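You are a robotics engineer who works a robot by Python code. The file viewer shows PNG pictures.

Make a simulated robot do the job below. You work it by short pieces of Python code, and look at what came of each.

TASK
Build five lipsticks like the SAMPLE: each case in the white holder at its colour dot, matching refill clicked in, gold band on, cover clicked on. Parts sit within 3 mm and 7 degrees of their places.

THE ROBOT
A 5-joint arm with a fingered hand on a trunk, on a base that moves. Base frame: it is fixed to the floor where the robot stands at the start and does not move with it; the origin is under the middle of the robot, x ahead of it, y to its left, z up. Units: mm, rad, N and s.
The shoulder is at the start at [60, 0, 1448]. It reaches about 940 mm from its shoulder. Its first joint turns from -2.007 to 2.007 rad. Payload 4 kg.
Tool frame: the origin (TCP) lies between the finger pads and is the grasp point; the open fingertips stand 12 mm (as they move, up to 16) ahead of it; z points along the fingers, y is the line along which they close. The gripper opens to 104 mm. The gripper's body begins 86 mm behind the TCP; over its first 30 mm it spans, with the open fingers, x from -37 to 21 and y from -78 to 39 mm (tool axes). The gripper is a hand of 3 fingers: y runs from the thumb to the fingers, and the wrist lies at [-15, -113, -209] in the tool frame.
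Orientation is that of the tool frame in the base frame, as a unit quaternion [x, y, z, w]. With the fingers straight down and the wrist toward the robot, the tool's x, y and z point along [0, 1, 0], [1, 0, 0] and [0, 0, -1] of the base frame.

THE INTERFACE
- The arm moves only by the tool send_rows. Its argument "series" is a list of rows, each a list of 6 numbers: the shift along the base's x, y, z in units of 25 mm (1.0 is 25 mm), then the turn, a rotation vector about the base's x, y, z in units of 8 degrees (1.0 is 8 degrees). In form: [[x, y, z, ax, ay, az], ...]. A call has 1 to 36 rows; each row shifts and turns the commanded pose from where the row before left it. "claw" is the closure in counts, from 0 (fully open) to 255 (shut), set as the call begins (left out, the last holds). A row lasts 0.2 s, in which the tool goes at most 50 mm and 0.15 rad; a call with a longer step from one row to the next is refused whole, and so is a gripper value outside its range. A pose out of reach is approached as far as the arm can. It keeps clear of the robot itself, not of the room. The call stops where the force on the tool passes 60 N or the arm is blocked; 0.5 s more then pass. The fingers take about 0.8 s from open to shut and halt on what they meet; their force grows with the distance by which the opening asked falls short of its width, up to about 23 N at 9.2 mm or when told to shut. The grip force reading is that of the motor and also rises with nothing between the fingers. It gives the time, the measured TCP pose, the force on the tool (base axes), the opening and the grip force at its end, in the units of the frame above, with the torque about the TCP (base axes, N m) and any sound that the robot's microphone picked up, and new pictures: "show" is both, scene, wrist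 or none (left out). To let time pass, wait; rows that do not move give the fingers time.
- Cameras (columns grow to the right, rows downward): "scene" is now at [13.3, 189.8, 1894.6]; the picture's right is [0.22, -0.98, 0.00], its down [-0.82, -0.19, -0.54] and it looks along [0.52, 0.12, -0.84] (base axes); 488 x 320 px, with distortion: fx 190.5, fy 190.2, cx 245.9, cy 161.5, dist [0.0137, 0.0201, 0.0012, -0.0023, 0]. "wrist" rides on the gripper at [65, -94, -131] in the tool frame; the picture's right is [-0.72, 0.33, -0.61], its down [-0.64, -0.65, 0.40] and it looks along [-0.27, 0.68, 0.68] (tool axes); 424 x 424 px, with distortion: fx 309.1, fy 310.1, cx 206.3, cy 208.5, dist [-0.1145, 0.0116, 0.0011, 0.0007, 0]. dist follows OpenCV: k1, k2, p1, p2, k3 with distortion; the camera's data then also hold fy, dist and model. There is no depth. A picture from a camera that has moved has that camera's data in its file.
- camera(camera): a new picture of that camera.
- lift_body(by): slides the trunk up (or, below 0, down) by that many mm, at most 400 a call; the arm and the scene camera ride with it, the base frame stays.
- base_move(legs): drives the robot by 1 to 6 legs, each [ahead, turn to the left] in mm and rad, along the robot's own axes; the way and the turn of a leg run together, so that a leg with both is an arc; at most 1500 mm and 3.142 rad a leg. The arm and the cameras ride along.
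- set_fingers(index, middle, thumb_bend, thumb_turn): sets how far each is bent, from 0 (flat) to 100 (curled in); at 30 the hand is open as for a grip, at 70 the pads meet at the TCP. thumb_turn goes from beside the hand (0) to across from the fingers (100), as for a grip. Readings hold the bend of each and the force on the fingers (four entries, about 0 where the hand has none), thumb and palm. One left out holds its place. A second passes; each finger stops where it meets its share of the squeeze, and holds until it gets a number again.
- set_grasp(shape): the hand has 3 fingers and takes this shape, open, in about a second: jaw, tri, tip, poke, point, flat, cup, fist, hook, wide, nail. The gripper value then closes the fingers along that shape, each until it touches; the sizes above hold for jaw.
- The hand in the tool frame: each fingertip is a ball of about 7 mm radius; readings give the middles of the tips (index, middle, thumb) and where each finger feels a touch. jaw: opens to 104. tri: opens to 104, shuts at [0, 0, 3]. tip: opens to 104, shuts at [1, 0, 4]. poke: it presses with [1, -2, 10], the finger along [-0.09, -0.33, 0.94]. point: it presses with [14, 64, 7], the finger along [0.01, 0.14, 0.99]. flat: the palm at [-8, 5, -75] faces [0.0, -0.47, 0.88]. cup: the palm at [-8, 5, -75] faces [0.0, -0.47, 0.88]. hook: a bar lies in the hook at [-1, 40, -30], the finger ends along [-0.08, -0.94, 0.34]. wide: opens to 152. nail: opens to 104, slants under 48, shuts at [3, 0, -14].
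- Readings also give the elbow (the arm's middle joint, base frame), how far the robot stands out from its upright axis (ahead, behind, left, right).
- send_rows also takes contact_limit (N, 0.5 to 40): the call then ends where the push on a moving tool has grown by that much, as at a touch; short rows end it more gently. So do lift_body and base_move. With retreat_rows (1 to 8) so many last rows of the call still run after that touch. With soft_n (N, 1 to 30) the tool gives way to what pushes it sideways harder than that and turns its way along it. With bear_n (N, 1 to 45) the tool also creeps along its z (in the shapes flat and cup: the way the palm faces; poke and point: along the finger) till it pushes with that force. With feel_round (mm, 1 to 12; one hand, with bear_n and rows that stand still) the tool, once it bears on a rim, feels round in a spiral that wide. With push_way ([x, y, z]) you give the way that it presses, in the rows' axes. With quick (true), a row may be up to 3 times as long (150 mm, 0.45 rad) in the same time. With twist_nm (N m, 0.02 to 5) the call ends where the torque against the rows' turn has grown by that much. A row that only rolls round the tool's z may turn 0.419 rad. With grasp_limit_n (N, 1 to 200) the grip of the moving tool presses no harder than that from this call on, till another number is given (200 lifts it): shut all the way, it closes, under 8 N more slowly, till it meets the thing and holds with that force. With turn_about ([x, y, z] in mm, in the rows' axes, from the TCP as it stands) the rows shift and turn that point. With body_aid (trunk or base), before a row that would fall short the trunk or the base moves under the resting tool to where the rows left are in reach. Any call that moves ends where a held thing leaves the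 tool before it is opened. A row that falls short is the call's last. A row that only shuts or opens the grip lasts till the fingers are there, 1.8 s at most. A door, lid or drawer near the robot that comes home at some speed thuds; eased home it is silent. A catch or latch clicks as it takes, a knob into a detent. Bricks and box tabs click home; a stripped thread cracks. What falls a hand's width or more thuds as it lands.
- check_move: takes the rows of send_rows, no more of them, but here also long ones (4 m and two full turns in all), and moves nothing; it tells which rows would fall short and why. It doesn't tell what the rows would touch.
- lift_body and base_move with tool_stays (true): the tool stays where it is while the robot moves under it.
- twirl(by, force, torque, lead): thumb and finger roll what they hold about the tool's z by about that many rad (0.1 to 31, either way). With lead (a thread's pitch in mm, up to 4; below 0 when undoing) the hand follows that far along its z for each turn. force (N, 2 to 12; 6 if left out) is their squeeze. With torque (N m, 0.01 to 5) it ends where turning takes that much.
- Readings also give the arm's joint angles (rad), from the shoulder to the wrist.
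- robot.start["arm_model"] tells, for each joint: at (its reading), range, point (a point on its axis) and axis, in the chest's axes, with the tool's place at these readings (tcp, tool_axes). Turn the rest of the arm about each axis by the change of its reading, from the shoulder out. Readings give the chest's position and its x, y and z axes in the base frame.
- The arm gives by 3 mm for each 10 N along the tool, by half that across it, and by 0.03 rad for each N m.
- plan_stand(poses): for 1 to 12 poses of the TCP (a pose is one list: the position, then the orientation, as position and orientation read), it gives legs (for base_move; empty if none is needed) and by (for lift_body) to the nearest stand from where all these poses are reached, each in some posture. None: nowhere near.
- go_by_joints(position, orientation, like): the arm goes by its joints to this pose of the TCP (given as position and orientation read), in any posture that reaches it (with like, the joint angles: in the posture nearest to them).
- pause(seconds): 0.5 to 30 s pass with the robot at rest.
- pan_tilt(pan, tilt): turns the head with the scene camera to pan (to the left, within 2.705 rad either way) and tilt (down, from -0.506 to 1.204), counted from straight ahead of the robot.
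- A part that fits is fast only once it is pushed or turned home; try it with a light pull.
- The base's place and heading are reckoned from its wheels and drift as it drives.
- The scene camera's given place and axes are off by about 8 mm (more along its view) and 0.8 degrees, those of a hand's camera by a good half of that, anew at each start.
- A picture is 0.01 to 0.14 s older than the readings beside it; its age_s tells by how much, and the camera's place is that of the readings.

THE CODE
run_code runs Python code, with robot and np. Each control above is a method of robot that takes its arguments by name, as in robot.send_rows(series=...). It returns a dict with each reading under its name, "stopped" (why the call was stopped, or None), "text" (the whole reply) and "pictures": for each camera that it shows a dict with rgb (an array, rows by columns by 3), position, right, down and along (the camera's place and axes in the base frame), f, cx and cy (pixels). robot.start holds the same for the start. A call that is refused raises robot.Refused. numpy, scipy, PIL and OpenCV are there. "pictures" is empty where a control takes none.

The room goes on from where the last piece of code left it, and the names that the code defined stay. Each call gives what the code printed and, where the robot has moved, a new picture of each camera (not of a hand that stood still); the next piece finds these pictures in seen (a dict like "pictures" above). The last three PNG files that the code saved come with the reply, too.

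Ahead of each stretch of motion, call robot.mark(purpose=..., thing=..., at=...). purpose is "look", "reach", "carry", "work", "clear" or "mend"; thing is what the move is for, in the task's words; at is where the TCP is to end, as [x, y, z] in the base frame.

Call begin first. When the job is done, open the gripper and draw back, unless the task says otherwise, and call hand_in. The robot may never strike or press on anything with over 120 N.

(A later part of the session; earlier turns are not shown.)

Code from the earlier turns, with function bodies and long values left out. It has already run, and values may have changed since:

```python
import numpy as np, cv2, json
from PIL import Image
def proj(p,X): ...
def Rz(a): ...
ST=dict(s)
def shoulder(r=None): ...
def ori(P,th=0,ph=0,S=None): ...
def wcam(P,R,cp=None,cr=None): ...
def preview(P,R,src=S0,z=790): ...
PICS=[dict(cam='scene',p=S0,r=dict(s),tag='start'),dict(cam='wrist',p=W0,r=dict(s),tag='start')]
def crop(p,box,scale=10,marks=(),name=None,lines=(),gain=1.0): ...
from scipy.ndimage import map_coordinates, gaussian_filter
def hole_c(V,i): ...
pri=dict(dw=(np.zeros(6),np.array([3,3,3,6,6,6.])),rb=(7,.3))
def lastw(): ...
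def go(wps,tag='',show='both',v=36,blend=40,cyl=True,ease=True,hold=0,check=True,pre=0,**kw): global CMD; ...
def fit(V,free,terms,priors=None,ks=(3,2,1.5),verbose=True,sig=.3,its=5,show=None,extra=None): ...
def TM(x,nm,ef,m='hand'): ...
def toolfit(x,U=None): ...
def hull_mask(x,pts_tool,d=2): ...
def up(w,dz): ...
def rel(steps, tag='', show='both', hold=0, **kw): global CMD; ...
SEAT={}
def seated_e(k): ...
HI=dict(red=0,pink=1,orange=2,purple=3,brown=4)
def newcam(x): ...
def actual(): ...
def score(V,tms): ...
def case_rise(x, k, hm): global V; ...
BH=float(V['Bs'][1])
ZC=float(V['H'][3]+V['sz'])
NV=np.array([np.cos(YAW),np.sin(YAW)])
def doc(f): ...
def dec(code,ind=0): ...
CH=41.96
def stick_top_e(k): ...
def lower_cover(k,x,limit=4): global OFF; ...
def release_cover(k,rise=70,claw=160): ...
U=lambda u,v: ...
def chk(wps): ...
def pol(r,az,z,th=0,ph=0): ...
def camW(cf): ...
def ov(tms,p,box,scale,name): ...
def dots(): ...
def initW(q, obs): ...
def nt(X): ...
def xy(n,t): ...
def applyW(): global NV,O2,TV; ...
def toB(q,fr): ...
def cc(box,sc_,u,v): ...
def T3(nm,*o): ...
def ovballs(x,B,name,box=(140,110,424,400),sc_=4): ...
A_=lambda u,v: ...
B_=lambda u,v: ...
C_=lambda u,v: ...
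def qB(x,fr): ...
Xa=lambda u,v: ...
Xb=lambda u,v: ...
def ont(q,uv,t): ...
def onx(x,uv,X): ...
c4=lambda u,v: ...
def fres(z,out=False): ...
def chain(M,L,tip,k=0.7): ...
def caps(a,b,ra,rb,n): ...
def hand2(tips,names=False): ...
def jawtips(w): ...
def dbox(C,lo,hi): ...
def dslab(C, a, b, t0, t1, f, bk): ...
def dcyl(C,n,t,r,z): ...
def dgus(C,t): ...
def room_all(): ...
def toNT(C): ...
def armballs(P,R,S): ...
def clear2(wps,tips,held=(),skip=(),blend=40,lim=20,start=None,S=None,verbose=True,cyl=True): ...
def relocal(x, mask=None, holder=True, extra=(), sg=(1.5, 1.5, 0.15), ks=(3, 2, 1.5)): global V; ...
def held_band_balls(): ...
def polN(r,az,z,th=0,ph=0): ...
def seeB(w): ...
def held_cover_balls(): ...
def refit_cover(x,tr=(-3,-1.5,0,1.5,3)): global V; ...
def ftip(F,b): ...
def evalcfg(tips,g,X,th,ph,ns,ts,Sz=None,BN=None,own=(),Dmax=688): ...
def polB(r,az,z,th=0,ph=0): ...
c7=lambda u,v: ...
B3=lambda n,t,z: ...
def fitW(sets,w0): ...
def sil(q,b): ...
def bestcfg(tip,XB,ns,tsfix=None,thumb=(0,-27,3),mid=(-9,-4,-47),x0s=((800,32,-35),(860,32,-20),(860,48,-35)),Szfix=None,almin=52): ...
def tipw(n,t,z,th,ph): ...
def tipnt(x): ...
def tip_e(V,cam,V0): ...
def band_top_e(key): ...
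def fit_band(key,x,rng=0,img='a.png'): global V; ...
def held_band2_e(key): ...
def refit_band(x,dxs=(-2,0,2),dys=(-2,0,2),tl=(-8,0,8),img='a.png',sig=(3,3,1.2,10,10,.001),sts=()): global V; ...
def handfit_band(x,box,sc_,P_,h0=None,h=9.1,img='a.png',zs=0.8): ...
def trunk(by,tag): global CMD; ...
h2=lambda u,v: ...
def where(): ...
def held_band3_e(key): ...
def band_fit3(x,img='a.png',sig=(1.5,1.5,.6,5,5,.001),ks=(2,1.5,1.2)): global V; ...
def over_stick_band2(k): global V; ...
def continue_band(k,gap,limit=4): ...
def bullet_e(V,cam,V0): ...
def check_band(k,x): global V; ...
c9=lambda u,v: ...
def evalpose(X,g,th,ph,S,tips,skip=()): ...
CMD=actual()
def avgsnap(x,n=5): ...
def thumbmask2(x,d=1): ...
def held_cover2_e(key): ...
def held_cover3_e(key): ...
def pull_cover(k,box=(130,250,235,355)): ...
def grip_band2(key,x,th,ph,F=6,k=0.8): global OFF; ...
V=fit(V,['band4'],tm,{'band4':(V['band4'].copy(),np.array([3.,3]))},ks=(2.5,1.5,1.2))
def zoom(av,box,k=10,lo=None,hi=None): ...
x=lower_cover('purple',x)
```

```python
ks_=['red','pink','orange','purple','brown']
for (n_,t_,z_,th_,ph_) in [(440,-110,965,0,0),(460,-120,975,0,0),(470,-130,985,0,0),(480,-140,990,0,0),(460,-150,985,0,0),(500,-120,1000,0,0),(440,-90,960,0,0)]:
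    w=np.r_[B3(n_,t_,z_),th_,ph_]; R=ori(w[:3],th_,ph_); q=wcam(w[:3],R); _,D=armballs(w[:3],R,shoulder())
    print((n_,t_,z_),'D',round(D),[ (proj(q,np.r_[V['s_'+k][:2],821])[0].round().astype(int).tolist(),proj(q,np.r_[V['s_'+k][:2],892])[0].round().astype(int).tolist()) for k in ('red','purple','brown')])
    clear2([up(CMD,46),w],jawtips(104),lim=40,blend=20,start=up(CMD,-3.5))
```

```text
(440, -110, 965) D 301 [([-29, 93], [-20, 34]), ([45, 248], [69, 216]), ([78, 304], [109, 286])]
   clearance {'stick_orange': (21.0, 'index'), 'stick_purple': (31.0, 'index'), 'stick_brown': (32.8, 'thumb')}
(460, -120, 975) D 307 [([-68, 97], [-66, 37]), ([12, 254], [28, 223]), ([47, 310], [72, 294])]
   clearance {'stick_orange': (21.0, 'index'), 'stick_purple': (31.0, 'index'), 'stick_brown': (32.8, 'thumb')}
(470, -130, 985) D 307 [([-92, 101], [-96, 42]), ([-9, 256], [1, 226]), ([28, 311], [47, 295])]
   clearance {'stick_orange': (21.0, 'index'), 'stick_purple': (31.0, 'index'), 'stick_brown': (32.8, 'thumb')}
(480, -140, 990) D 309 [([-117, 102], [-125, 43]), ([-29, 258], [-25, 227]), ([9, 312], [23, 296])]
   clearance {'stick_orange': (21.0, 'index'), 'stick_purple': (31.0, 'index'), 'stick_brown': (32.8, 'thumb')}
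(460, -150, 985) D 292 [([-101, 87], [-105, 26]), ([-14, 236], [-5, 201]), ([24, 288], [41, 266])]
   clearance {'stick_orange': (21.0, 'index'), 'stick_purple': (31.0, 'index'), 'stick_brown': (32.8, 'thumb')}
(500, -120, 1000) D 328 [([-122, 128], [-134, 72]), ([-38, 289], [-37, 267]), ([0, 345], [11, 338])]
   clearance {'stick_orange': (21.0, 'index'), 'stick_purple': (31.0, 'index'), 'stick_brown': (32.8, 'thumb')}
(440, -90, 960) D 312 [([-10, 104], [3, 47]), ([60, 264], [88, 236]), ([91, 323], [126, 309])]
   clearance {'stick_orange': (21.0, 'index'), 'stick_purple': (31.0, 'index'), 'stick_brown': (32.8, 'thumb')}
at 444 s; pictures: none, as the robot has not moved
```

```python
for (n_,t_,z_,th_,ph_) in [(420,-36,1000,0,0),(400,-10,1000,0,0),(380,0,1000,0,0),(370,20,1010,0,0),(380,-20,990,0,0),(350,30,1010,0,0)]:
    w=np.r_[B3(n_,t_,z_),th_,ph_]; R=ori(w[:3],th_,ph_); q=wcam(w[:3],R); _,D=armballs(w[:3],R,shoulder())
    print((n_,t_,z_),'D',round(D),[ (proj(q,np.r_[V['s_'+k][:2],821])[0].round().astype(int).tolist(),proj(q,np.r_[V['s_'+k][:2],892])[0].round().astype(int).tolist()) for k in ('red','purple','brown')])
    clear2([up(CMD,46),w],jawtips(104),lim=40,blend=20,start=up(CMD,-3.5))
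```

```text
(420, -36, 1000) D 304 [([47, 166], [66, 128]), ([93, 317], [123, 304]), ([114, 372], [149, 370])]
   clearance {'stick_orange': (21.0, 'index'), 'stick_purple': (31.0, 'index'), 'stick_brown': (32.8, 'thumb')}
(400, -10, 1000) D 306 [([82, 186], [105, 153]), ([118, 337], [153, 328]), ([135, 392], [174, 395])]
   clearance {'stick_orange': (21.0, 'index'), 'stick_purple': (31.0, 'index'), 'stick_brown': (32.8, 'thumb')}
(380, 0, 1000) D 300 [([106, 195], [133, 165]), ([137, 343], [174, 335]), ([152, 398], [193, 401])]
   clearance {'stick_orange': (21.0, 'index'), 'stick_purple': (31.0, 'index'), 'stick_brown': (32.8, 'thumb')}
(370, 20, 1010) D 303 [([119, 216], [147, 190]), ([144, 363], [181, 360]), ([156, 419], [197, 426])]
   clearance {'stick_orange': (21.0, 'index'), 'stick_purple': (31.0, 'index'), 'stick_brown': (32.8, 'thumb')}
(380, -20, 990) D 292 [([101, 175], [128, 141]), ([137, 320], [175, 308]), ([153, 375], [195, 374])]
   clearance {'stick_orange': (21.0, 'index'), 'stick_purple': (31.0, 'index'), 'stick_brown': (32.8, 'thumb')}
(350, 30, 1010) D 298 [([140, 227], [170, 203]), ([160, 373], [199, 371]), ([169, 428], [212, 436])]
   clearance {'stick_orange': (21.0, 'index'), 'stick_purple': (31.0, 'index'), 'stick_brown': (32.8, 'thumb')}
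at 444 s; pictures: none, as the robot has not moved
```

```python
robot.mark(purpose='work',thing='purple lipstick',at=[float(z) for z in up(CMD,-3.8)[:3]])
r=rel([(0,0,-2),(0,0,-1.8)],'setback_purple',show='wrist')
wF=np.r_[B3(424,-46,1000),0,0]
wps=[up(CMD,50),wF]
b_=clear2(wps,jawtips(104),lim=40,blend=20)
assert min(v[0] for k,v in b_.items())>12
robot.mark(purpose='clear',thing='purple lipstick',at=[float(z) for z in wF[:3]])
r=go(wps,'final_clear',v=25,blend=20,pre=2,claw=0,hold=1)
print(r['text'])
```

```text
t 444.4 P [436.0, 138.9, 885.2] th,ph [0.3 2. ] yaw 59.5 F [0.8, -1.2, 1.0] M [0.01, -0.02, -0.04] w 11.1 gf 9.5 stop None
    ['touch: [[2.6, 10.7, 3.8], [-8.2, 9.6, 3.9], [-0.8, -10.6, 4.5]]']
   ff [7.6, 4.1, 0.0, 0.0, 10.0, 0.1]
   cam-derived [436.8 137.5 884.8   0.3   2. ] minus cmd [-0.   0.7  1.2 -0.   0.1]
   clearance {'stick_orange': (20.9, 'index'), 'stick_purple': (30.9, 'index'), 'stick_brown': (32.8, 'thumb')}
t 448.1 P [445.5, 129.2, 999.8] th,ph [-0.   0.3] yaw 58.4 F [0.3, -0.1, -0.5] M [0.0, 0.02, -0.02] w 101.0 gf 0.1 stop None
   cam-derived [ 445.3  129.6 1000.5   -0.1    0.2] minus cmd [ 0.1 -0.3  0.5 -0.1  0.2]
clock: 448.1
position: [445.5, 129.2, 999.8]
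orientation: [0.272, 0.962, 0.002, 0.001]
ft_force: [0.3, -0.1, -0.5]
moment: [0.0, 0.02, -0.02]
gripper_width: 101.0
finger_force: 0.1
shape: jaw
bend: [31.0, 30.0, 30.0, 97.0]
finger forces: [0.0, 0.0, 0.0, 0.0, 0.0, 0.0]
fingertips: [[6.7, 58.9, 1.8], [-10.7, 59.3, 4.1], [1.0, -60.1, 0.8]]
joint angles: [-0.623, 0.761, 0.0, 2.466, 0.0, -0.735, -0.002]
elbow: [396.4, 19.6, 1563.9]
joints allow a turn about the tool's z of: [0.0, 0.0]
trunk travel left (down, up): [-859.0, 131.0]
robot x, y, heading: [203.7, -223.5, 0.395]
stands out: [435.0, 286.0, 326.0, 326.0]
chest position: [202.9, -227.2, 1345.5]
chest axes: [[0.9226, 0.3857, 0.0], [-0.3857, 0.9226, -0.0002], [-0.0001, 0.0002, 1.0]]
head pan, tilt: [-0.351, 1.002]
at 448 s; pictures: scene, wrist
```

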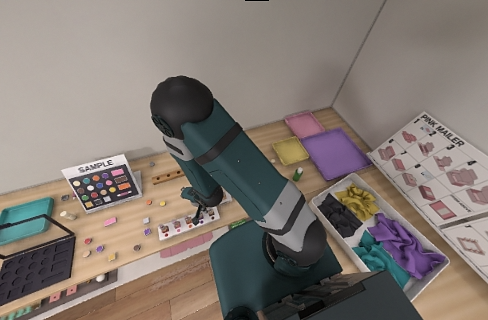

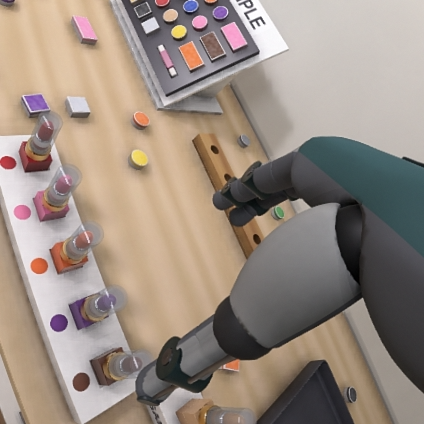

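```python
x=newcam(lastw())
relocal(x,sg=(0.5,0.5,0.06))
ims_=[robot.camera(camera='wrist')['pictures']['wrist']['rgb'].astype(float) for i in range(12)]
av=np.mean(ims_,0)
q=x['cf'](V)
K_=8
box=(0,100,170,400)
big=cv2.resize(av[box[1]:box[3],box[0]:box[2]].astype(np.uint8),None,fx=K_,fy=K_,interpolation=cv2.INTER_CUBIC)
plain=big.copy()
def dr(P3,col):
    for u in proj(q,P3):
        cv2.circle(big,(int((u[0]-box[0]+.5)*K_),int((u[1]-box[1]+.5)*K_)),1,col,-1)
for k in ks_:
    c=V['s_'+k]; a=np.linspace(0,2*np.pi,40,endpoint=False)
    ring=lambda r,z: np.c_[c[0]+r*np.cos(a),c[1]+r*np.sin(a),np.full(len(a),z)]
    dr(ring(10.9,ZC+BH+CH),(0,255,0)); dr(ring(11.9,ZC),(0,255,255))
    R2=Rz(np.radians(c[2]))[:2,:2]
    sq=np.array([[sx*12.3,t] for sx in(-1,1) for t in np.linspace(-12.3,12.3,9)]+[[t,sx*12.3] for sx in(-1,1) for t in np.linspace(-12.3,12.3,9)])
    dr(np.c_[c[:2]+sq@R2.T,np.full(len(sq),ZC)],(255,255,0))
    print(k,c.round(1),nt(c))
Image.fromarray(np.hstack([plain[:1250,:1000],big[:1250,:1000]])).save('a.png')
Image.fromarray(np.hstack([plain[1250:,360:],big[1250:,360:]])).save('b.png')
print(V['H'],BH,CH,ZC)
```

```text
W [ 0.12 -0.14  0.  ] +- [0.38 0.39 0.05]
e131 [-0.79  1.26  1.39  0.77  1.78 -0.95] +- [0.33 0.38 0.29 0.76 0.59 0.78]
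H:120/0.08 rack:32/0.10
red [373.7 292.1  24. ] [423.3 131.5]
pink [395.7 238.8  23.7] [422.1  73.9]
orange [418.1 189.5  22.5] [423.   19.7]
purple [439.7 137.7  23.5] [422.  -36.5]
brown [462.8  86.9  23.8] [422.8 -92.3]
[418.90839209 188.6764685   23.5942487  821.52163888] 9.110975632339517 41.96 839.9440640386835
at 448 s; pictures: a.png, b.png
```

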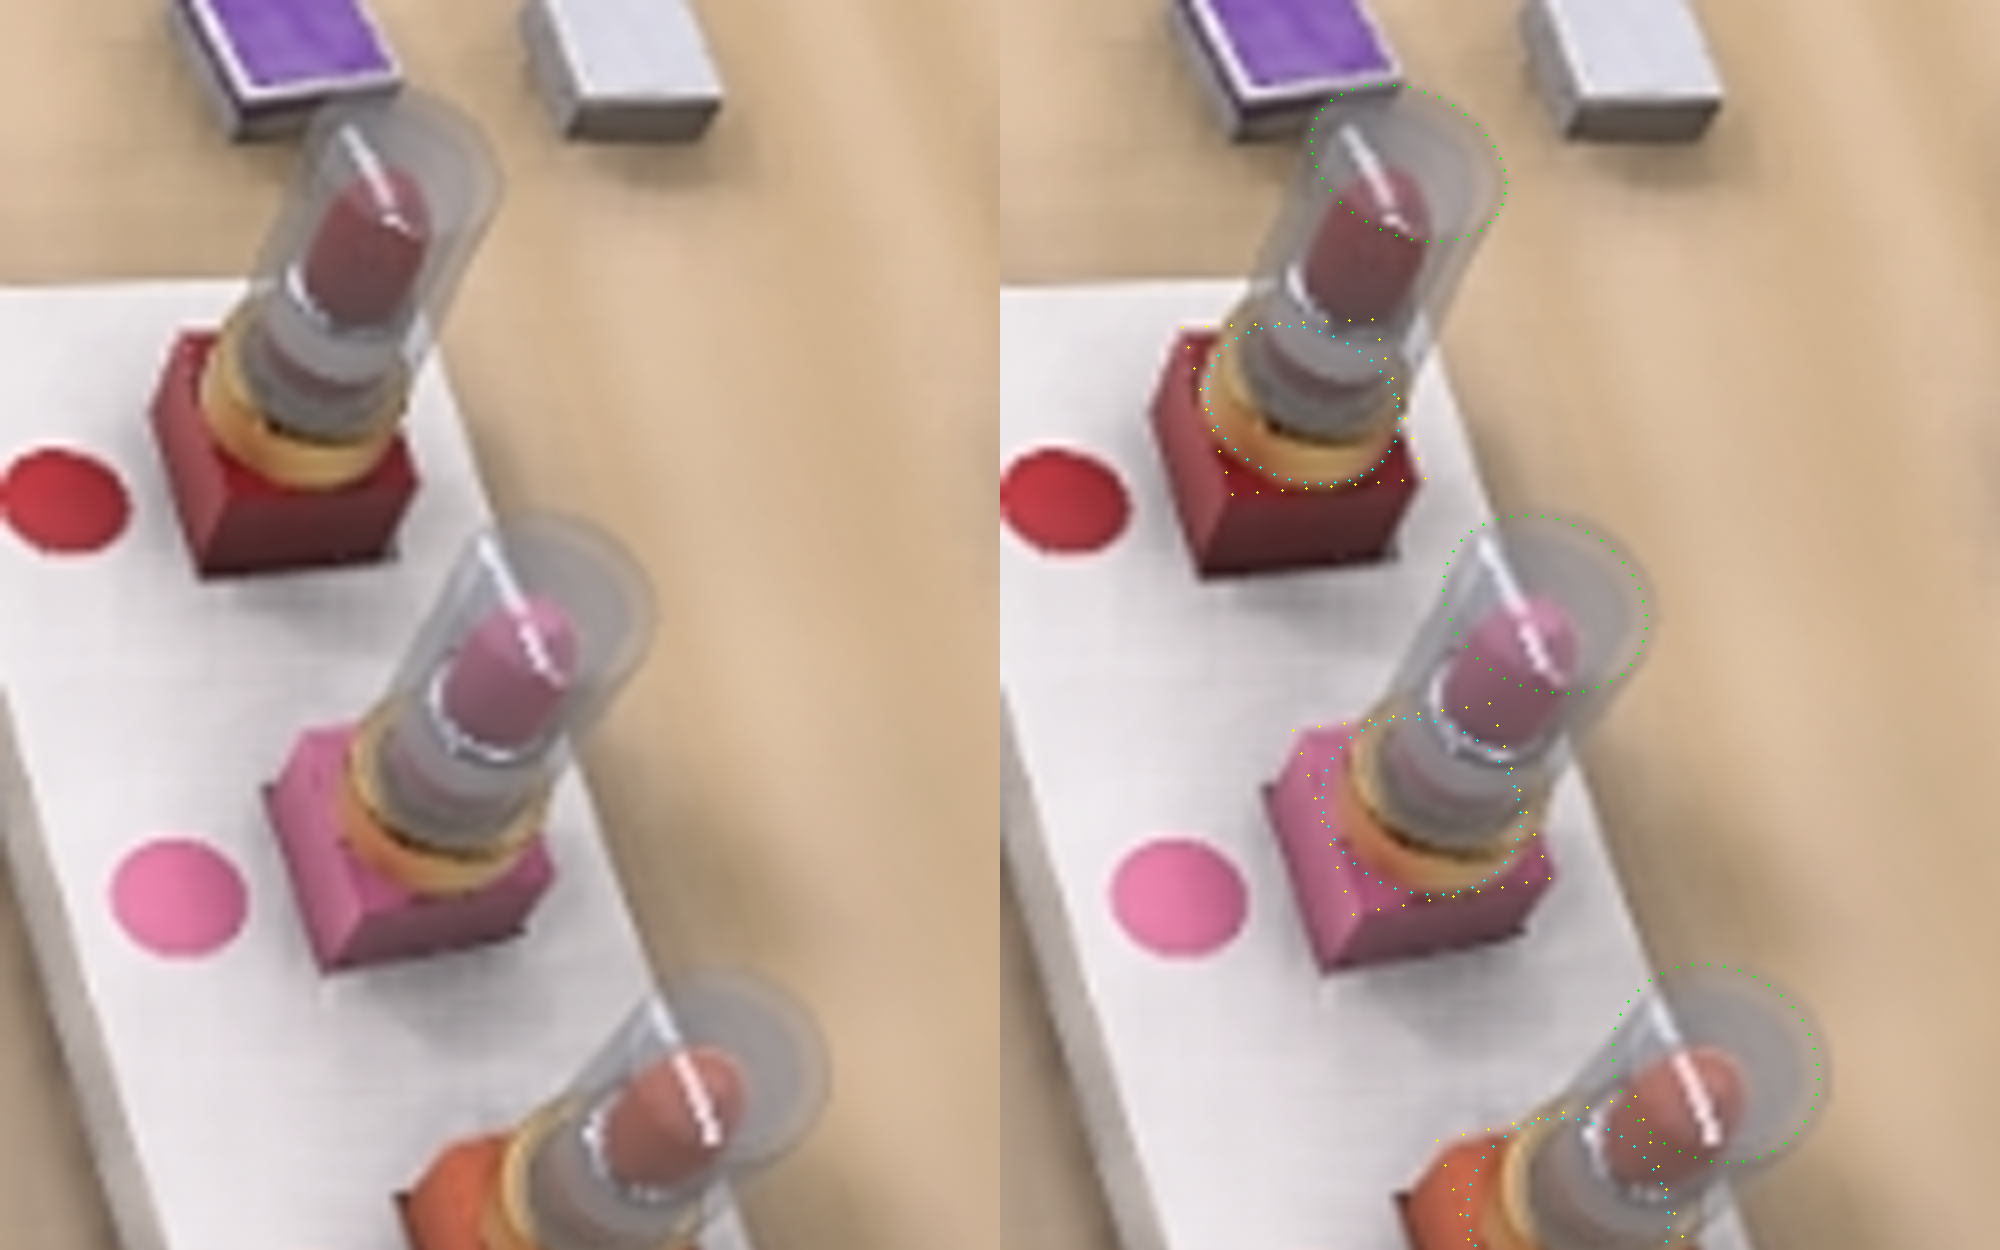

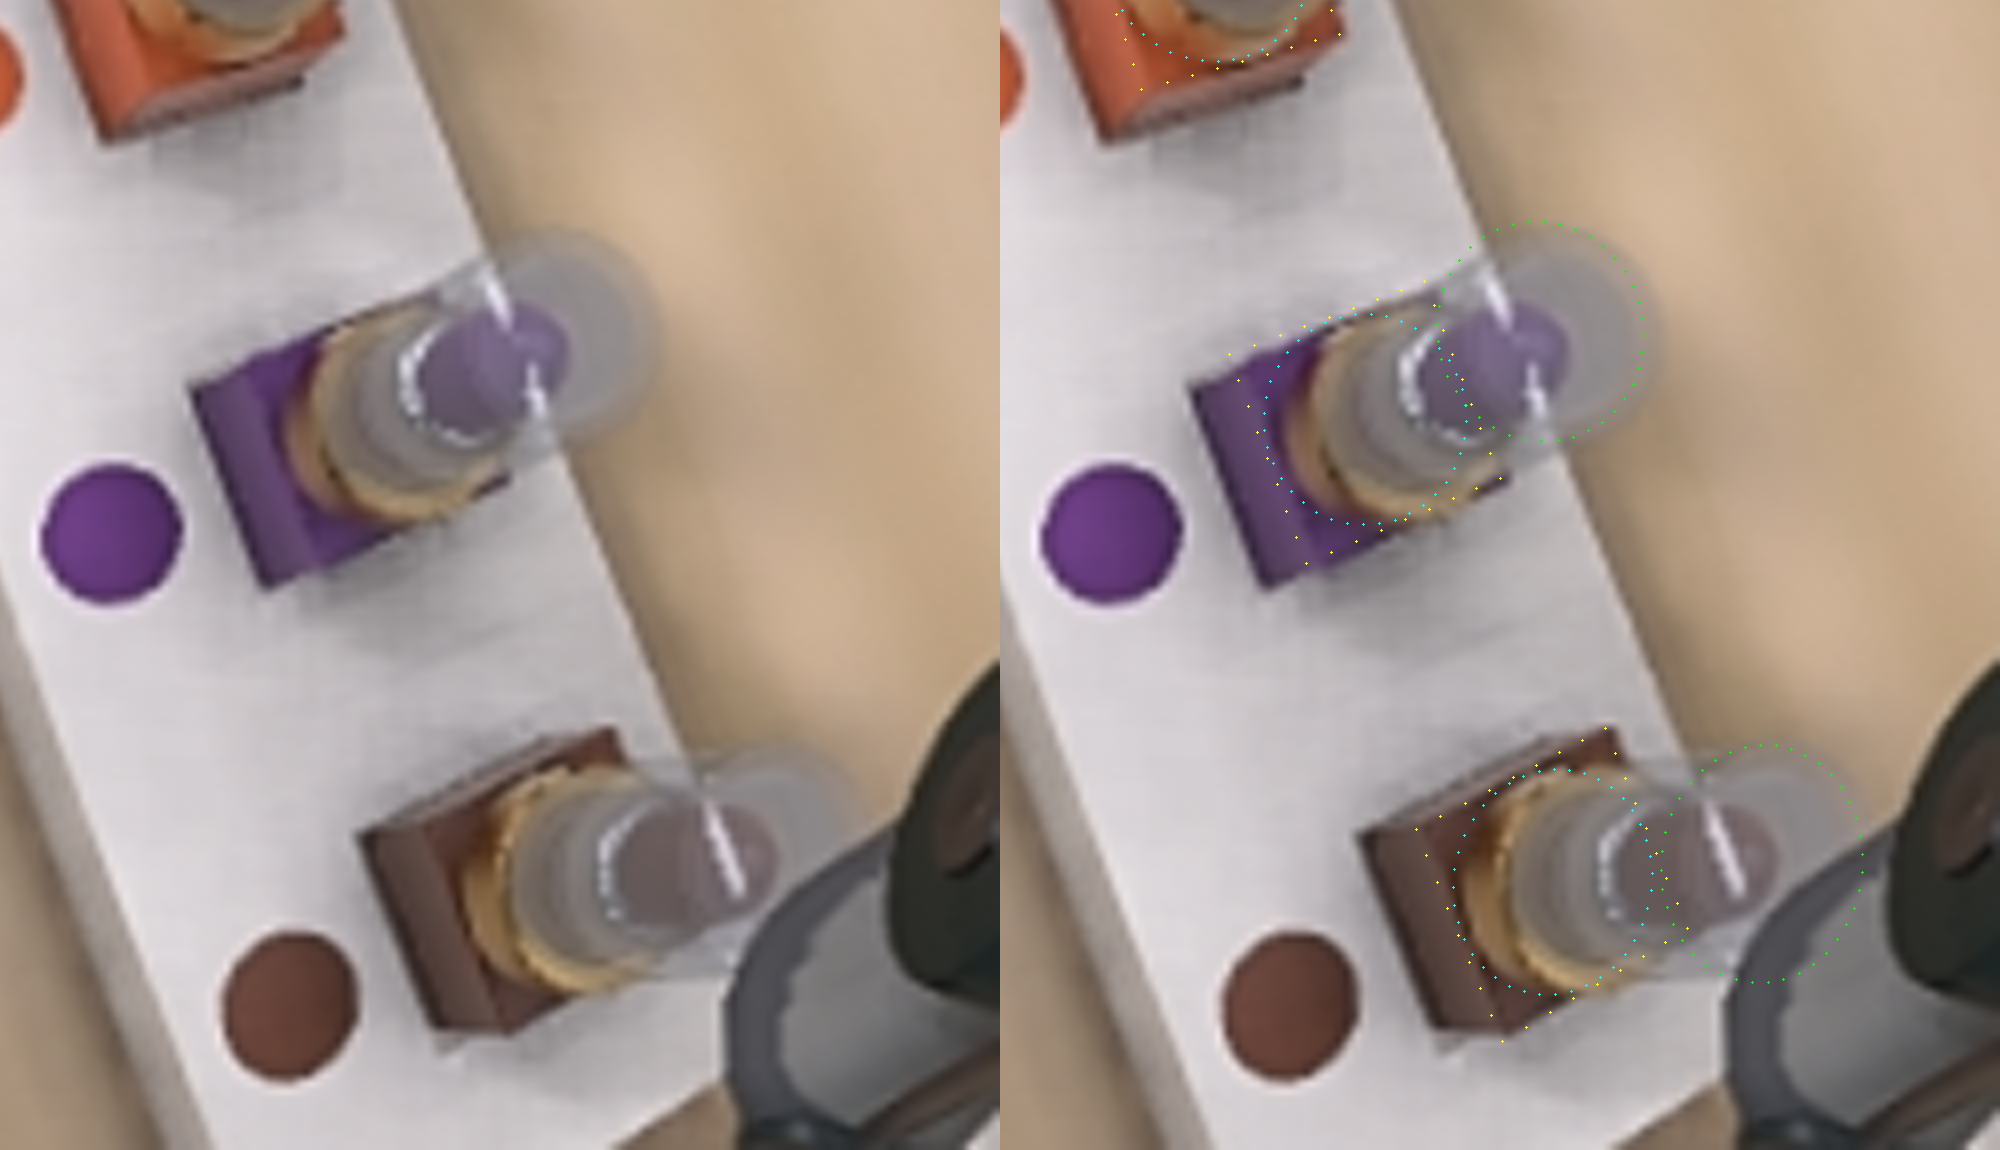

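```python
xs=[r_ for r_ in PICS if 'setback_purple' in str(r_)] if not isinstance(PICS,dict) else None
print(type(PICS), (list(PICS.keys())[-8:] if isinstance(PICS,dict) else len(PICS)))
dec(case_rise); dec(lastw); dec(newcam)
# profile across the near face of each case
for k,tt_ in zip(ks_,(131,75,19,-37,-93)):
    n0,t0=nt(hole_c(V,HI[k])[:2]) if 'HI' in globals() and isinstance(HI,dict) else (423,tt_)
    print(k,n0,t0)
```

```text
<class 'list'> 306
def case_rise ('x', 'k', 'hm') : [BEFORE_WITH]; contextlib.redirect_stdout(io.StringIO()); localize(x,hm); None(None,None); L120:; out=[]; L128:; for in (0, 3); z0=it; U=dict(V); U['sz']=(V['sz']+z0); tm=[TM(x,'seat',seated_e(k),(x['m']|hm))]; pr=dict(pri); pr[('s_'+k)]=(V[('s_'+k)].copy(),np.array([]+*(0.4, 0.4, 2.0))); U=fit(U,[('s_'+k),'sz'],tm,pr,ks=(2.5, 1.5),verbose=False); out.append((round(score(U,tm),2),round(float((U['sz']-V['sz'])),2))); ->L128; L572:; ?; print('   case rise (score,mm)',out); return max(out)[1]; [PUSH_EXC_INFO]; [WITH_EXCEPT_START]; IF_TRUE ? ->L646; L646:; ?; [POP_EXCEPT]; ?; ?; ->L120; [POP_EXCEPT]
def lastw () : L24:; for in PICS; x=it; IF_TRUE (x['cam']=='wrist') ->L50; ->L24; L50:; append x; ->L24; L58:; []; x=x; return ?[-1]; ?; x=?
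def newcam ('x',) : IF_FALSE ('ek' not in x) ->L170; x['ek']=('e%d'%NE[0]); NE[0]=(NE[0]+=1); setprior(x); x['cf']=camf(x['p'],x['ek']); x['m']=handmask(x); L170:; return x
red 423.3 130.2
pink 423.3 74.4
orange 423.3 18.6
purple 423.3 -37.2
brown 423.3 -93.0
at 448 s; pictures: none, as the robot has not moved
```

```python
dec(seated_e)
wr=[p_ for p_ in PICS if p_['cam']=='wrist']
print([p_.get('tag') for p_ in wr[-6:]])
xF=wr[-1]; xS=newcam(wr[-2])
def freefit(k,xx,masks):
    res=[]
    for z0 in (-2,0,2,4):
        for dn in (-1,0,1):
            U=dict(V); U['sz']=V['sz']+z0
            c=np.r_[hole_c(V,HI[k])[:2]+dn*np.array(NV[:2]),V['H'][2]]; U['s_'+k]=c.copy()
            tm=[TM(x_,'seat',seated_e(k),m_) for x_,m_ in zip(xx,masks)]
            pr=dict(pri); pr['s_'+k]=(np.r_[hole_c(V,HI[k])[:2],V['H'][2]],np.array([1.0,1.0,3.0])); pr['sz']=(np.array(V['sz']),np.array(5.0))
            try:
                U=fit(U,['s_'+k,'sz'],tm,pr,ks=(1.5,1.2),verbose=False)
            except Exception as e:
                print(e); return
            res.append((round(float(score(U,tm)),2),(np.array(nt(U['s_'+k]))-nt(hole_c(V,HI[k])[:2])).round(1).tolist(),round(float(U['s_'+k][2]-V['H'][2]),1),round(float(U['sz']-V['sz']),1)))
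    res.sort(reverse=True); print(k,res[:3],res[-1])
def stickmask(x_,k):
    c=V['s_'+k]; a=np.linspace(0,2*np.pi,24,endpoint=False)
    P3=np.vstack([np.c_[c[0]+13*np.cos(a),c[1]+13*np.sin(a),np.full(24,z)] for z in (ZC+2,893)])
    return hull_mask(x_,P3,d=1)
for k in ks_:
    freefit(k,[xF],[xF['m']|stickmask(xF,k)])
```

```text
def seated_e ('k',) : f=<f#1>; return f
   def f ('V', 'cam', 'V0') : _u=V['Cs']; a=_u0; h=_u1; rb=_u2; _u=V[('s_'+k)]; x=_u0; y=_u1; yw=_u2; c=np.array([x,y,(V['H'][3]+V['sz'])]); R=Rz(np.radians(yw)); append (V0['H'][3]+V0['sz']); c0=np.array([]+*V0[('s_'+k)][:2]); R0=Rz(np.radians(V0[('s_'+k)][2])); return cat([box_e(c,R,a,a,17,camfreeze(V0,cam),c0,R0,bottom=False,frac=0.9),arc(c,rb,16)])
['grip_cov1', 'over_purple_cover', 'on_cpurple', 'pullc_purple', 'setback_purple', 'final_clear']
red [(6.33, [-0.6, 0.8], -0.4, 1.5), (6.29, [-0.7, 0.7], -0.4, 2.5), (6.27, [-0.4, 1.1], -0.4, -0.2)] (4.92, [0.9, -0.2], 1.0, 3.6)
pink [(5.39, [0.5, 0.2], 0.8, -0.8), (5.36, [0.5, 0.1], 0.6, -1.4), (5.34, [0.7, 0.4], 0.7, -0.4)] (4.87, [0.7, 0.2], 0.2, 3.6)
orange [(5.13, [0.9, 0.6], -0.1, -0.8), (5.13, [0.9, 0.6], -0.2, -0.9), (5.12, [0.9, 0.6], -0.2, -0.8)] (4.95, [0.9, 0.8], -0.4, -3.6)
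purple [(5.72, [-1.9, -0.1], 2.2, -2.2), (5.53, [-0.8, -0.4], 0.6, 2.5), (5.53, [-0.8, -0.4], 0.6, 2.3)] (5.31, [-0.1, -0.4], 0.9, 5.7)
brown [(5.73, [-0.1, 0.9], -1.2, 1.1), (5.73, [-0.1, 0.9], -1.3, 1.1), (5.72, [0.1, 0.8], -1.0, 0.5)] (4.7, [-2.3, 0.6], 1.8, 7.0)
at 448 s; pictures: none, as the robot has not moved
```

```python
ims3=[crop(w_['p'],(115,260,190,335),8,gain=1.3) for w_ in wr[-4:-1]]
Image.fromarray(np.hstack(ims3)).save('a.png')
# side face of purple vs orange/brown: use the t-side face too
for w_ in wr[-4:-1]:
    print(w_['tag'], w_['r']['position'], w_['r']['ft_force'], toolfit(newcam(w_))[0].round(1))
# scale test on the cover top and the case, last picture (averaged)
import copy
pa=dict(xF['p']); pa['rgb']=av.round().astype(np.uint8)
q=xF['cf'](V)
def prof(k,tt):
    n0,t0=nt(hole_c(V,HI[k])[:2])
    ns=np.arange(-18,2,0.25)
    acc=0
    for dt in tt:
        P3=np.array([B3(n0+a,t0+dt,V['H'][3]) for a in ns]); u=proj(q,P3)
        acc=acc+np.stack([map_coordinates(av[...,c],[u[:,1],u[:,0]],order=3) for c in range(3)],1)
    return ns,acc/len(tt)
cam_=toNT(q['position'][None])[0]; print('cam',cam_.round(1))
for k in ('pink','orange','purple','brown'):
    ns,pf=prof(k,(-4,-2,0,2,4)); gsum=np.abs(np.diff(pf,axis=0)).sum(1); nm=(ns[1:]+ns[:-1])/2
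    pk=[i for i in range(1,len(gsum)-1) if gsum[i]>gsum[i-1] and gsum[i]>=gsum[i+1] and gsum[i]>2]
    n0=423.3; f_=(cam_[2]-V['H'][3])/(cam_[2]-ZC)
    print(k,[(nm[i],round(gsum[i],1)) for i in pk],'pred top edge centred',round((n0-12.3-cam_[0])*f_+cam_[0]-n0,2),'per mm z',round((n0-12.3-cam_[0])*f_/(cam_[2]-ZC),2))
```

```text
on_cpurple [437.4, 138.6, 884.0] [0.2, -0.6, 2.5] [437.4 138.5 884.1]
pullc_purple [437.7, 138.0, 886.2] [0.3, -0.3, -1.7] [437.1 137.7 886.6]
setback_purple [436.0, 138.9, 885.2] [0.8, -1.2, 1.0] [436.8 137.5 884.8]
cam [ 310.5  -44.6 1127.9]
pink [(np.float64(-17.625), np.float64(9.9)), (np.float64(-15.875), np.float64(5.3)), (np.float64(-13.375), np.float64(41.2)), (np.float64(-11.875), np.float64(12.9)), (np.float64(-9.875), np.float64(4.5)), (np.float64(-7.875), np.float64(4.2)), (np.float64(-5.875), np.float64(17.3)), (np.float64(-4.375), np.float64(5.2)), (np.float64(-2.625), np.float64(3.5)), (np.float64(0.125), np.float64(5.9)), (np.float64(0.875), np.float64(5.8))] pred top edge centred -5.87 per mm z 0.37
orange [(np.float64(-17.625), np.float64(8.6)), (np.float64(-15.875), np.float64(4.2)), (np.float64(-13.375), np.float64(52.1)), (np.float64(-11.625), np.float64(15.8)), (np.float64(-9.125), np.float64(5.0)), (np.float64(-5.375), np.float64(20.8)), (np.float64(-3.875), np.float64(14.7)), (np.float64(-1.125), np.float64(4.0)), (np.float64(0.125), np.float64(7.1))] pred top edge centred -5.87 per mm z 0.37
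purple [(np.float64(-15.875), np.float64(6.2)), (np.float64(-14.625), np.float64(4.2)), (np.float64(-13.375), np.float64(68.5)), (np.float64(-11.875), np.float64(17.8)), (np.float64(-9.625), np.float64(3.1)), (np.float64(-6.125), np.float64(17.0)), (np.float64(-4.375), np.float64(20.1)), (np.float64(-2.875), np.float64(3.4)), (np.float64(-1.125), np.float64(10.3)), (np.float64(0.125), np.float64(18.7))] pred top edge centred -5.87 per mm z 0.37
brown [(np.float64(-17.625), np.float64(6.3)), (np.float64(-15.875), np.float64(4.8)), (np.float64(-13.375), np.float64(58.0)), (np.float64(-11.375), np.float64(15.1)), (np.float64(-9.375), np.float64(3.9)), (np.float64(-6.875), np.float64(4.0)), (np.float64(-5.625), np.float64(21.3)), (np.float64(-4.375), np.float64(27.2)), (np.float64(-0.875), np.float64(7.6)), (np.float64(0.875), np.float64(13.1))] pred top edge centred -5.87 per mm z 0.37
at 448 s; pictures: a.png
```

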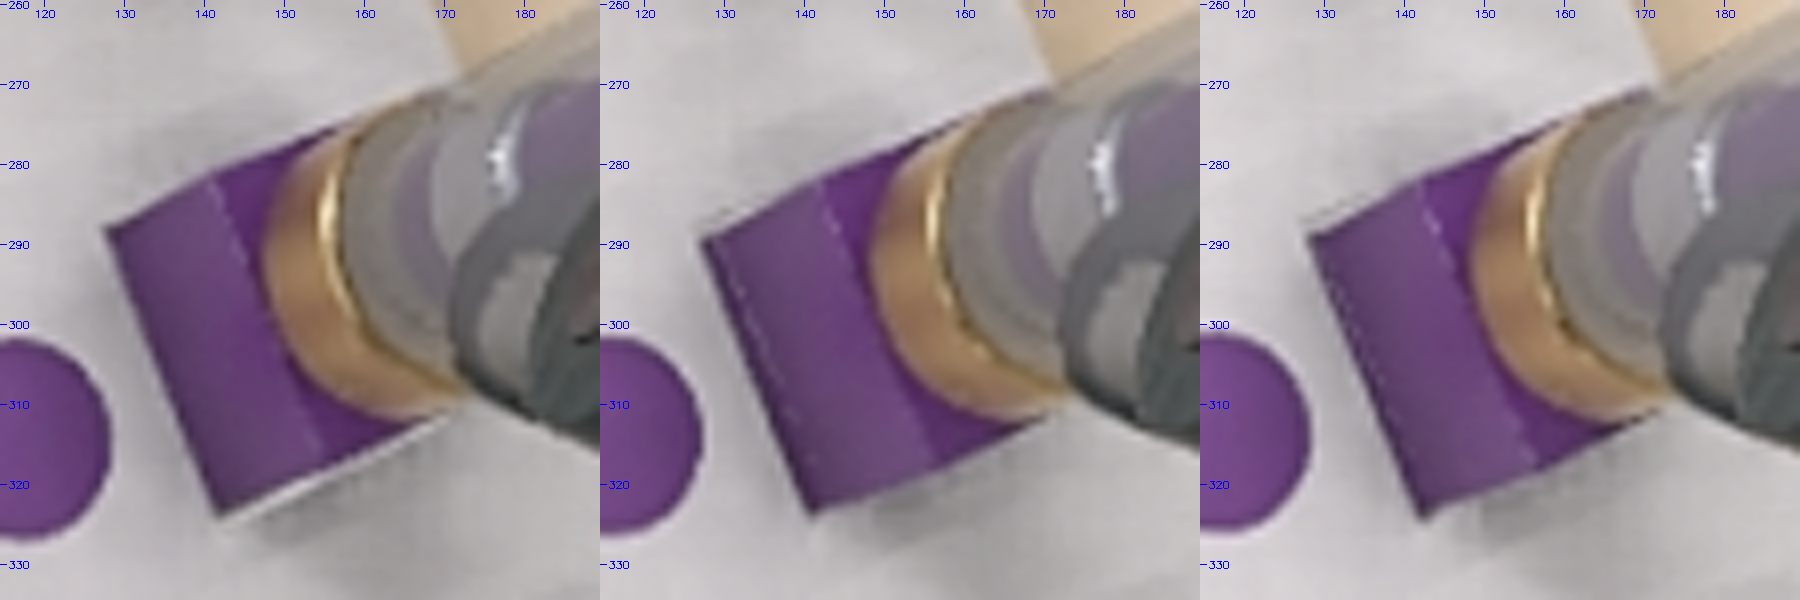

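```python
ims_=[robot.camera(camera='scene')['pictures']['scene']['rgb'].astype(float) for i in range(8)]
avs=np.mean(ims_,0).astype(np.uint8)
Image.fromarray(avs).resize((1708,1120),Image.LANCZOS).save('a.png')
Image.fromarray(np.asarray(robot.start['pictures']['scene']['rgb'])).resize((1708,1120),Image.LANCZOS).save('b.png')
```

```text
at 448 s; pictures: a.png, b.png
```

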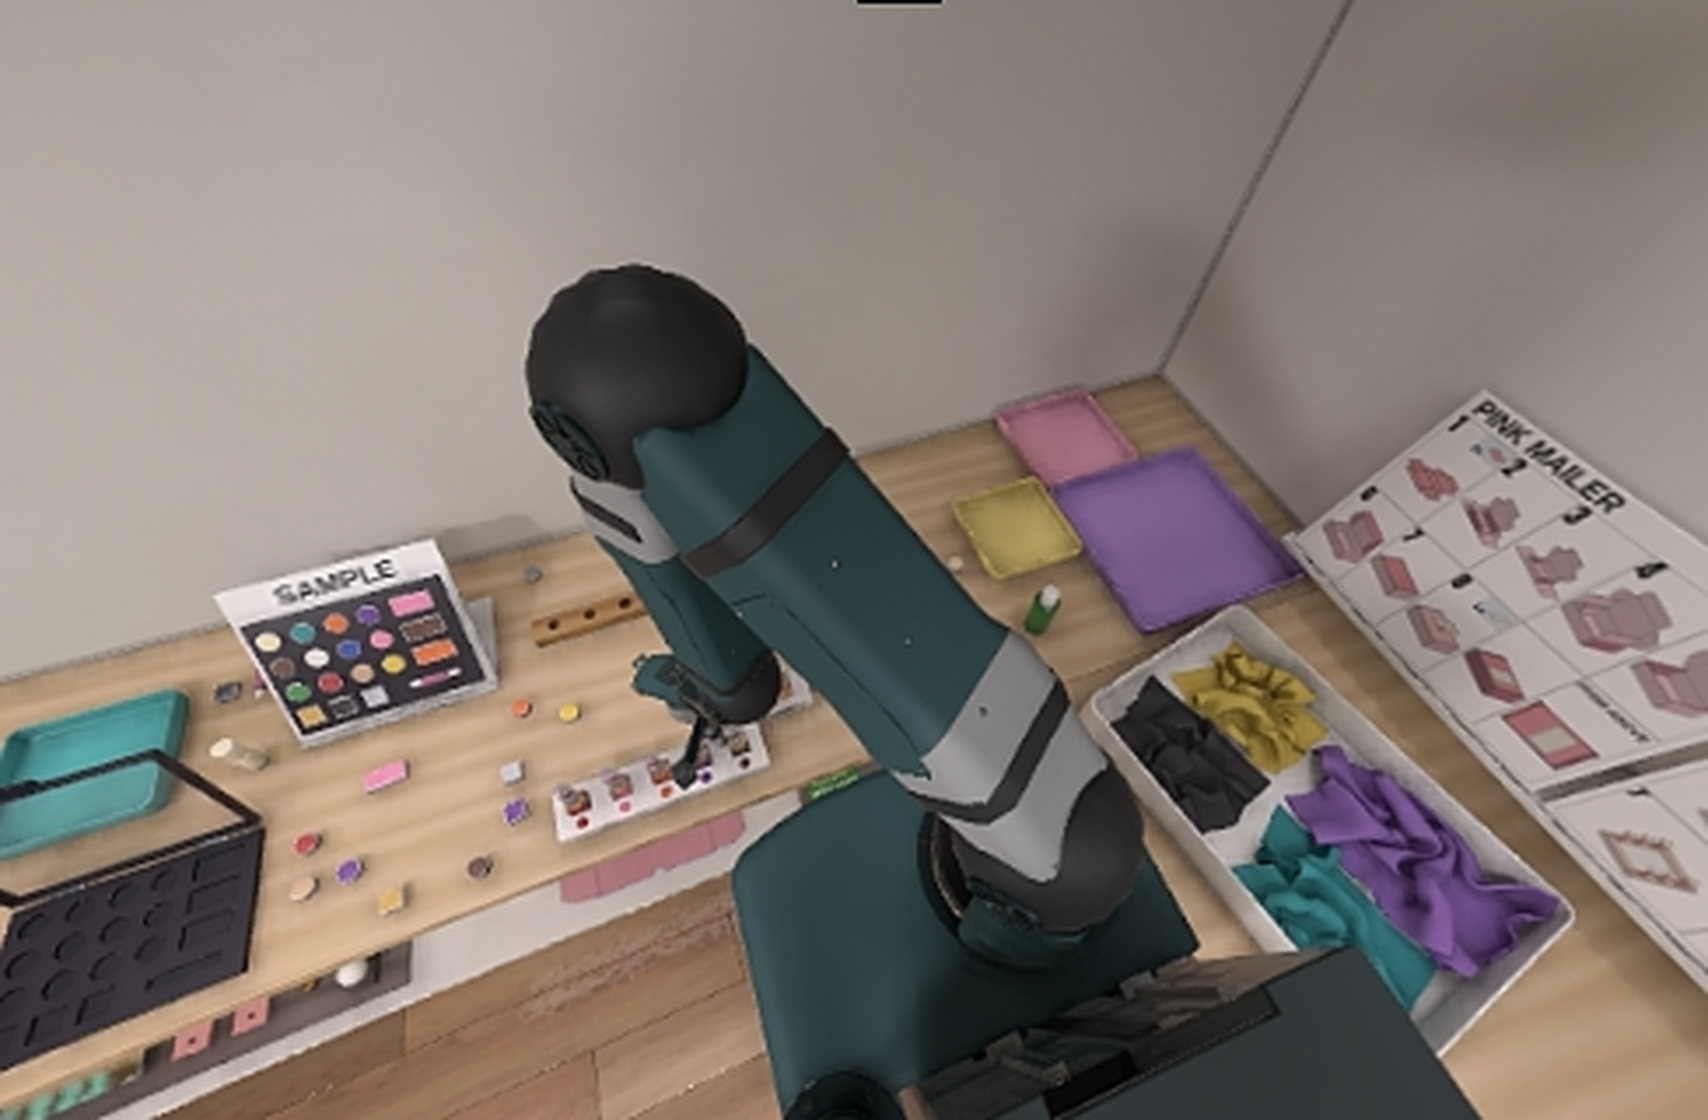

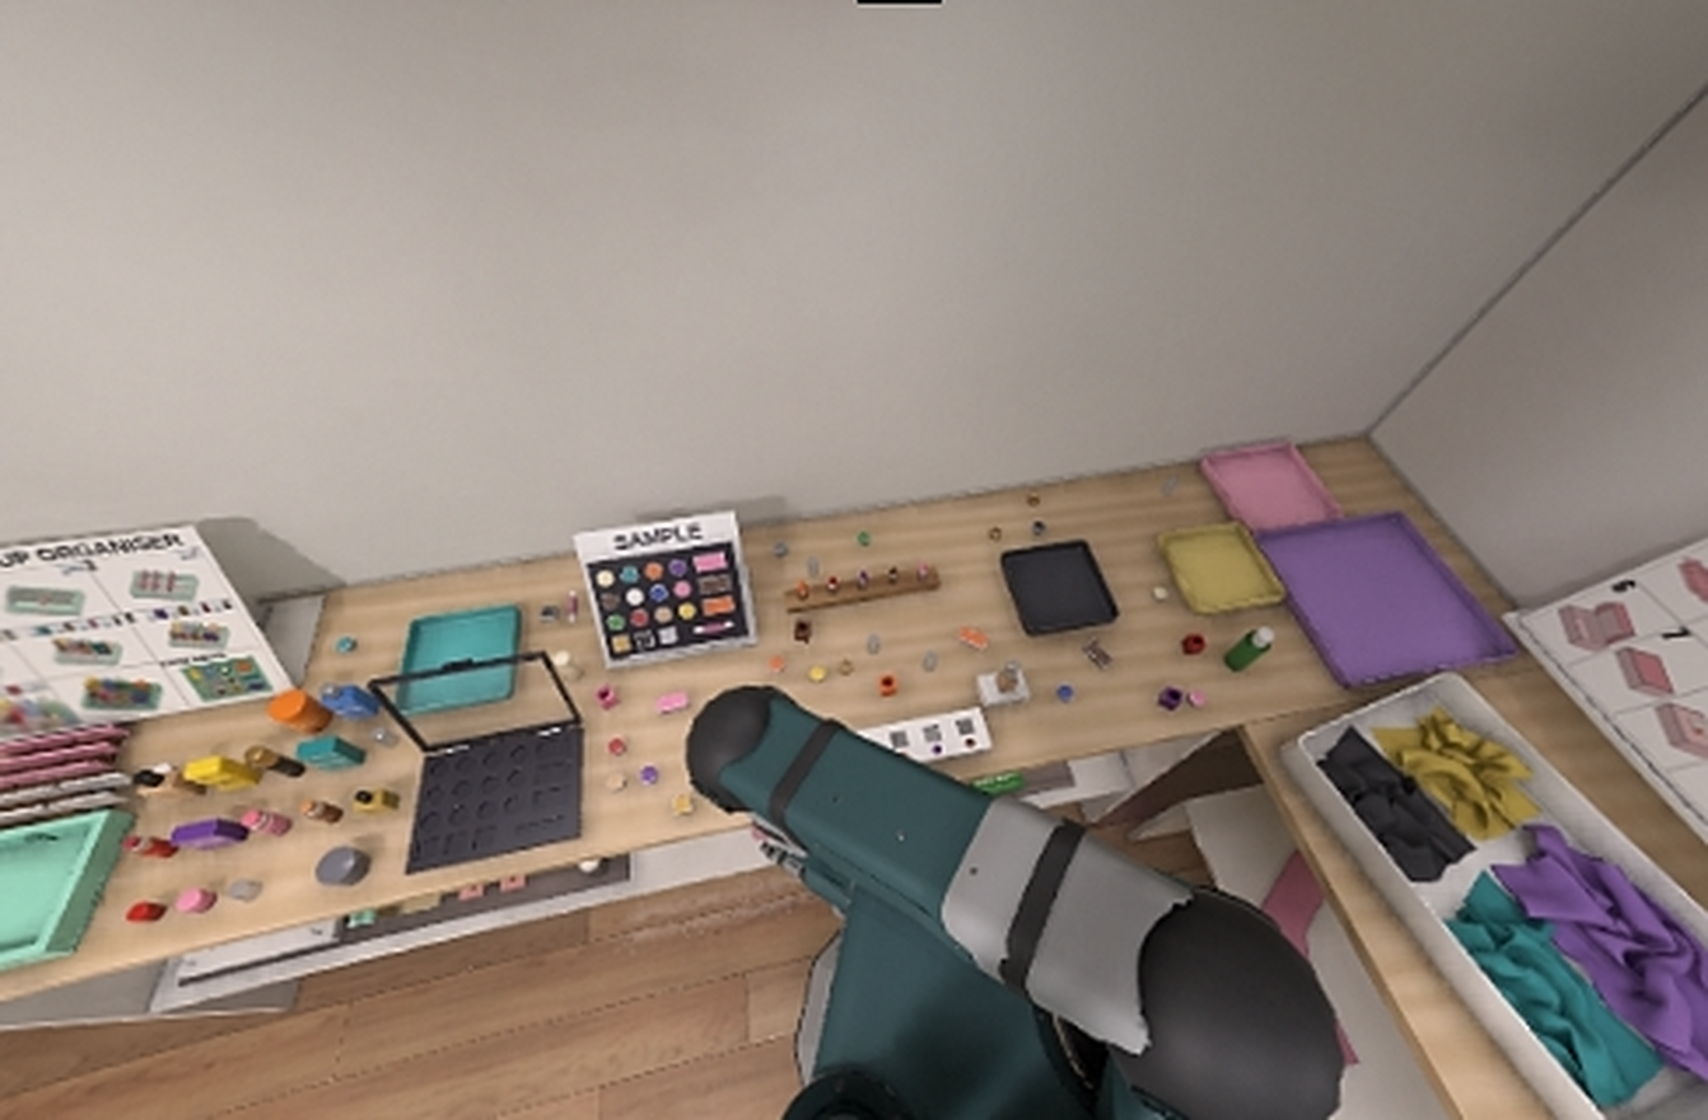

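Request:
hand_in()

```text
Handed in.
```

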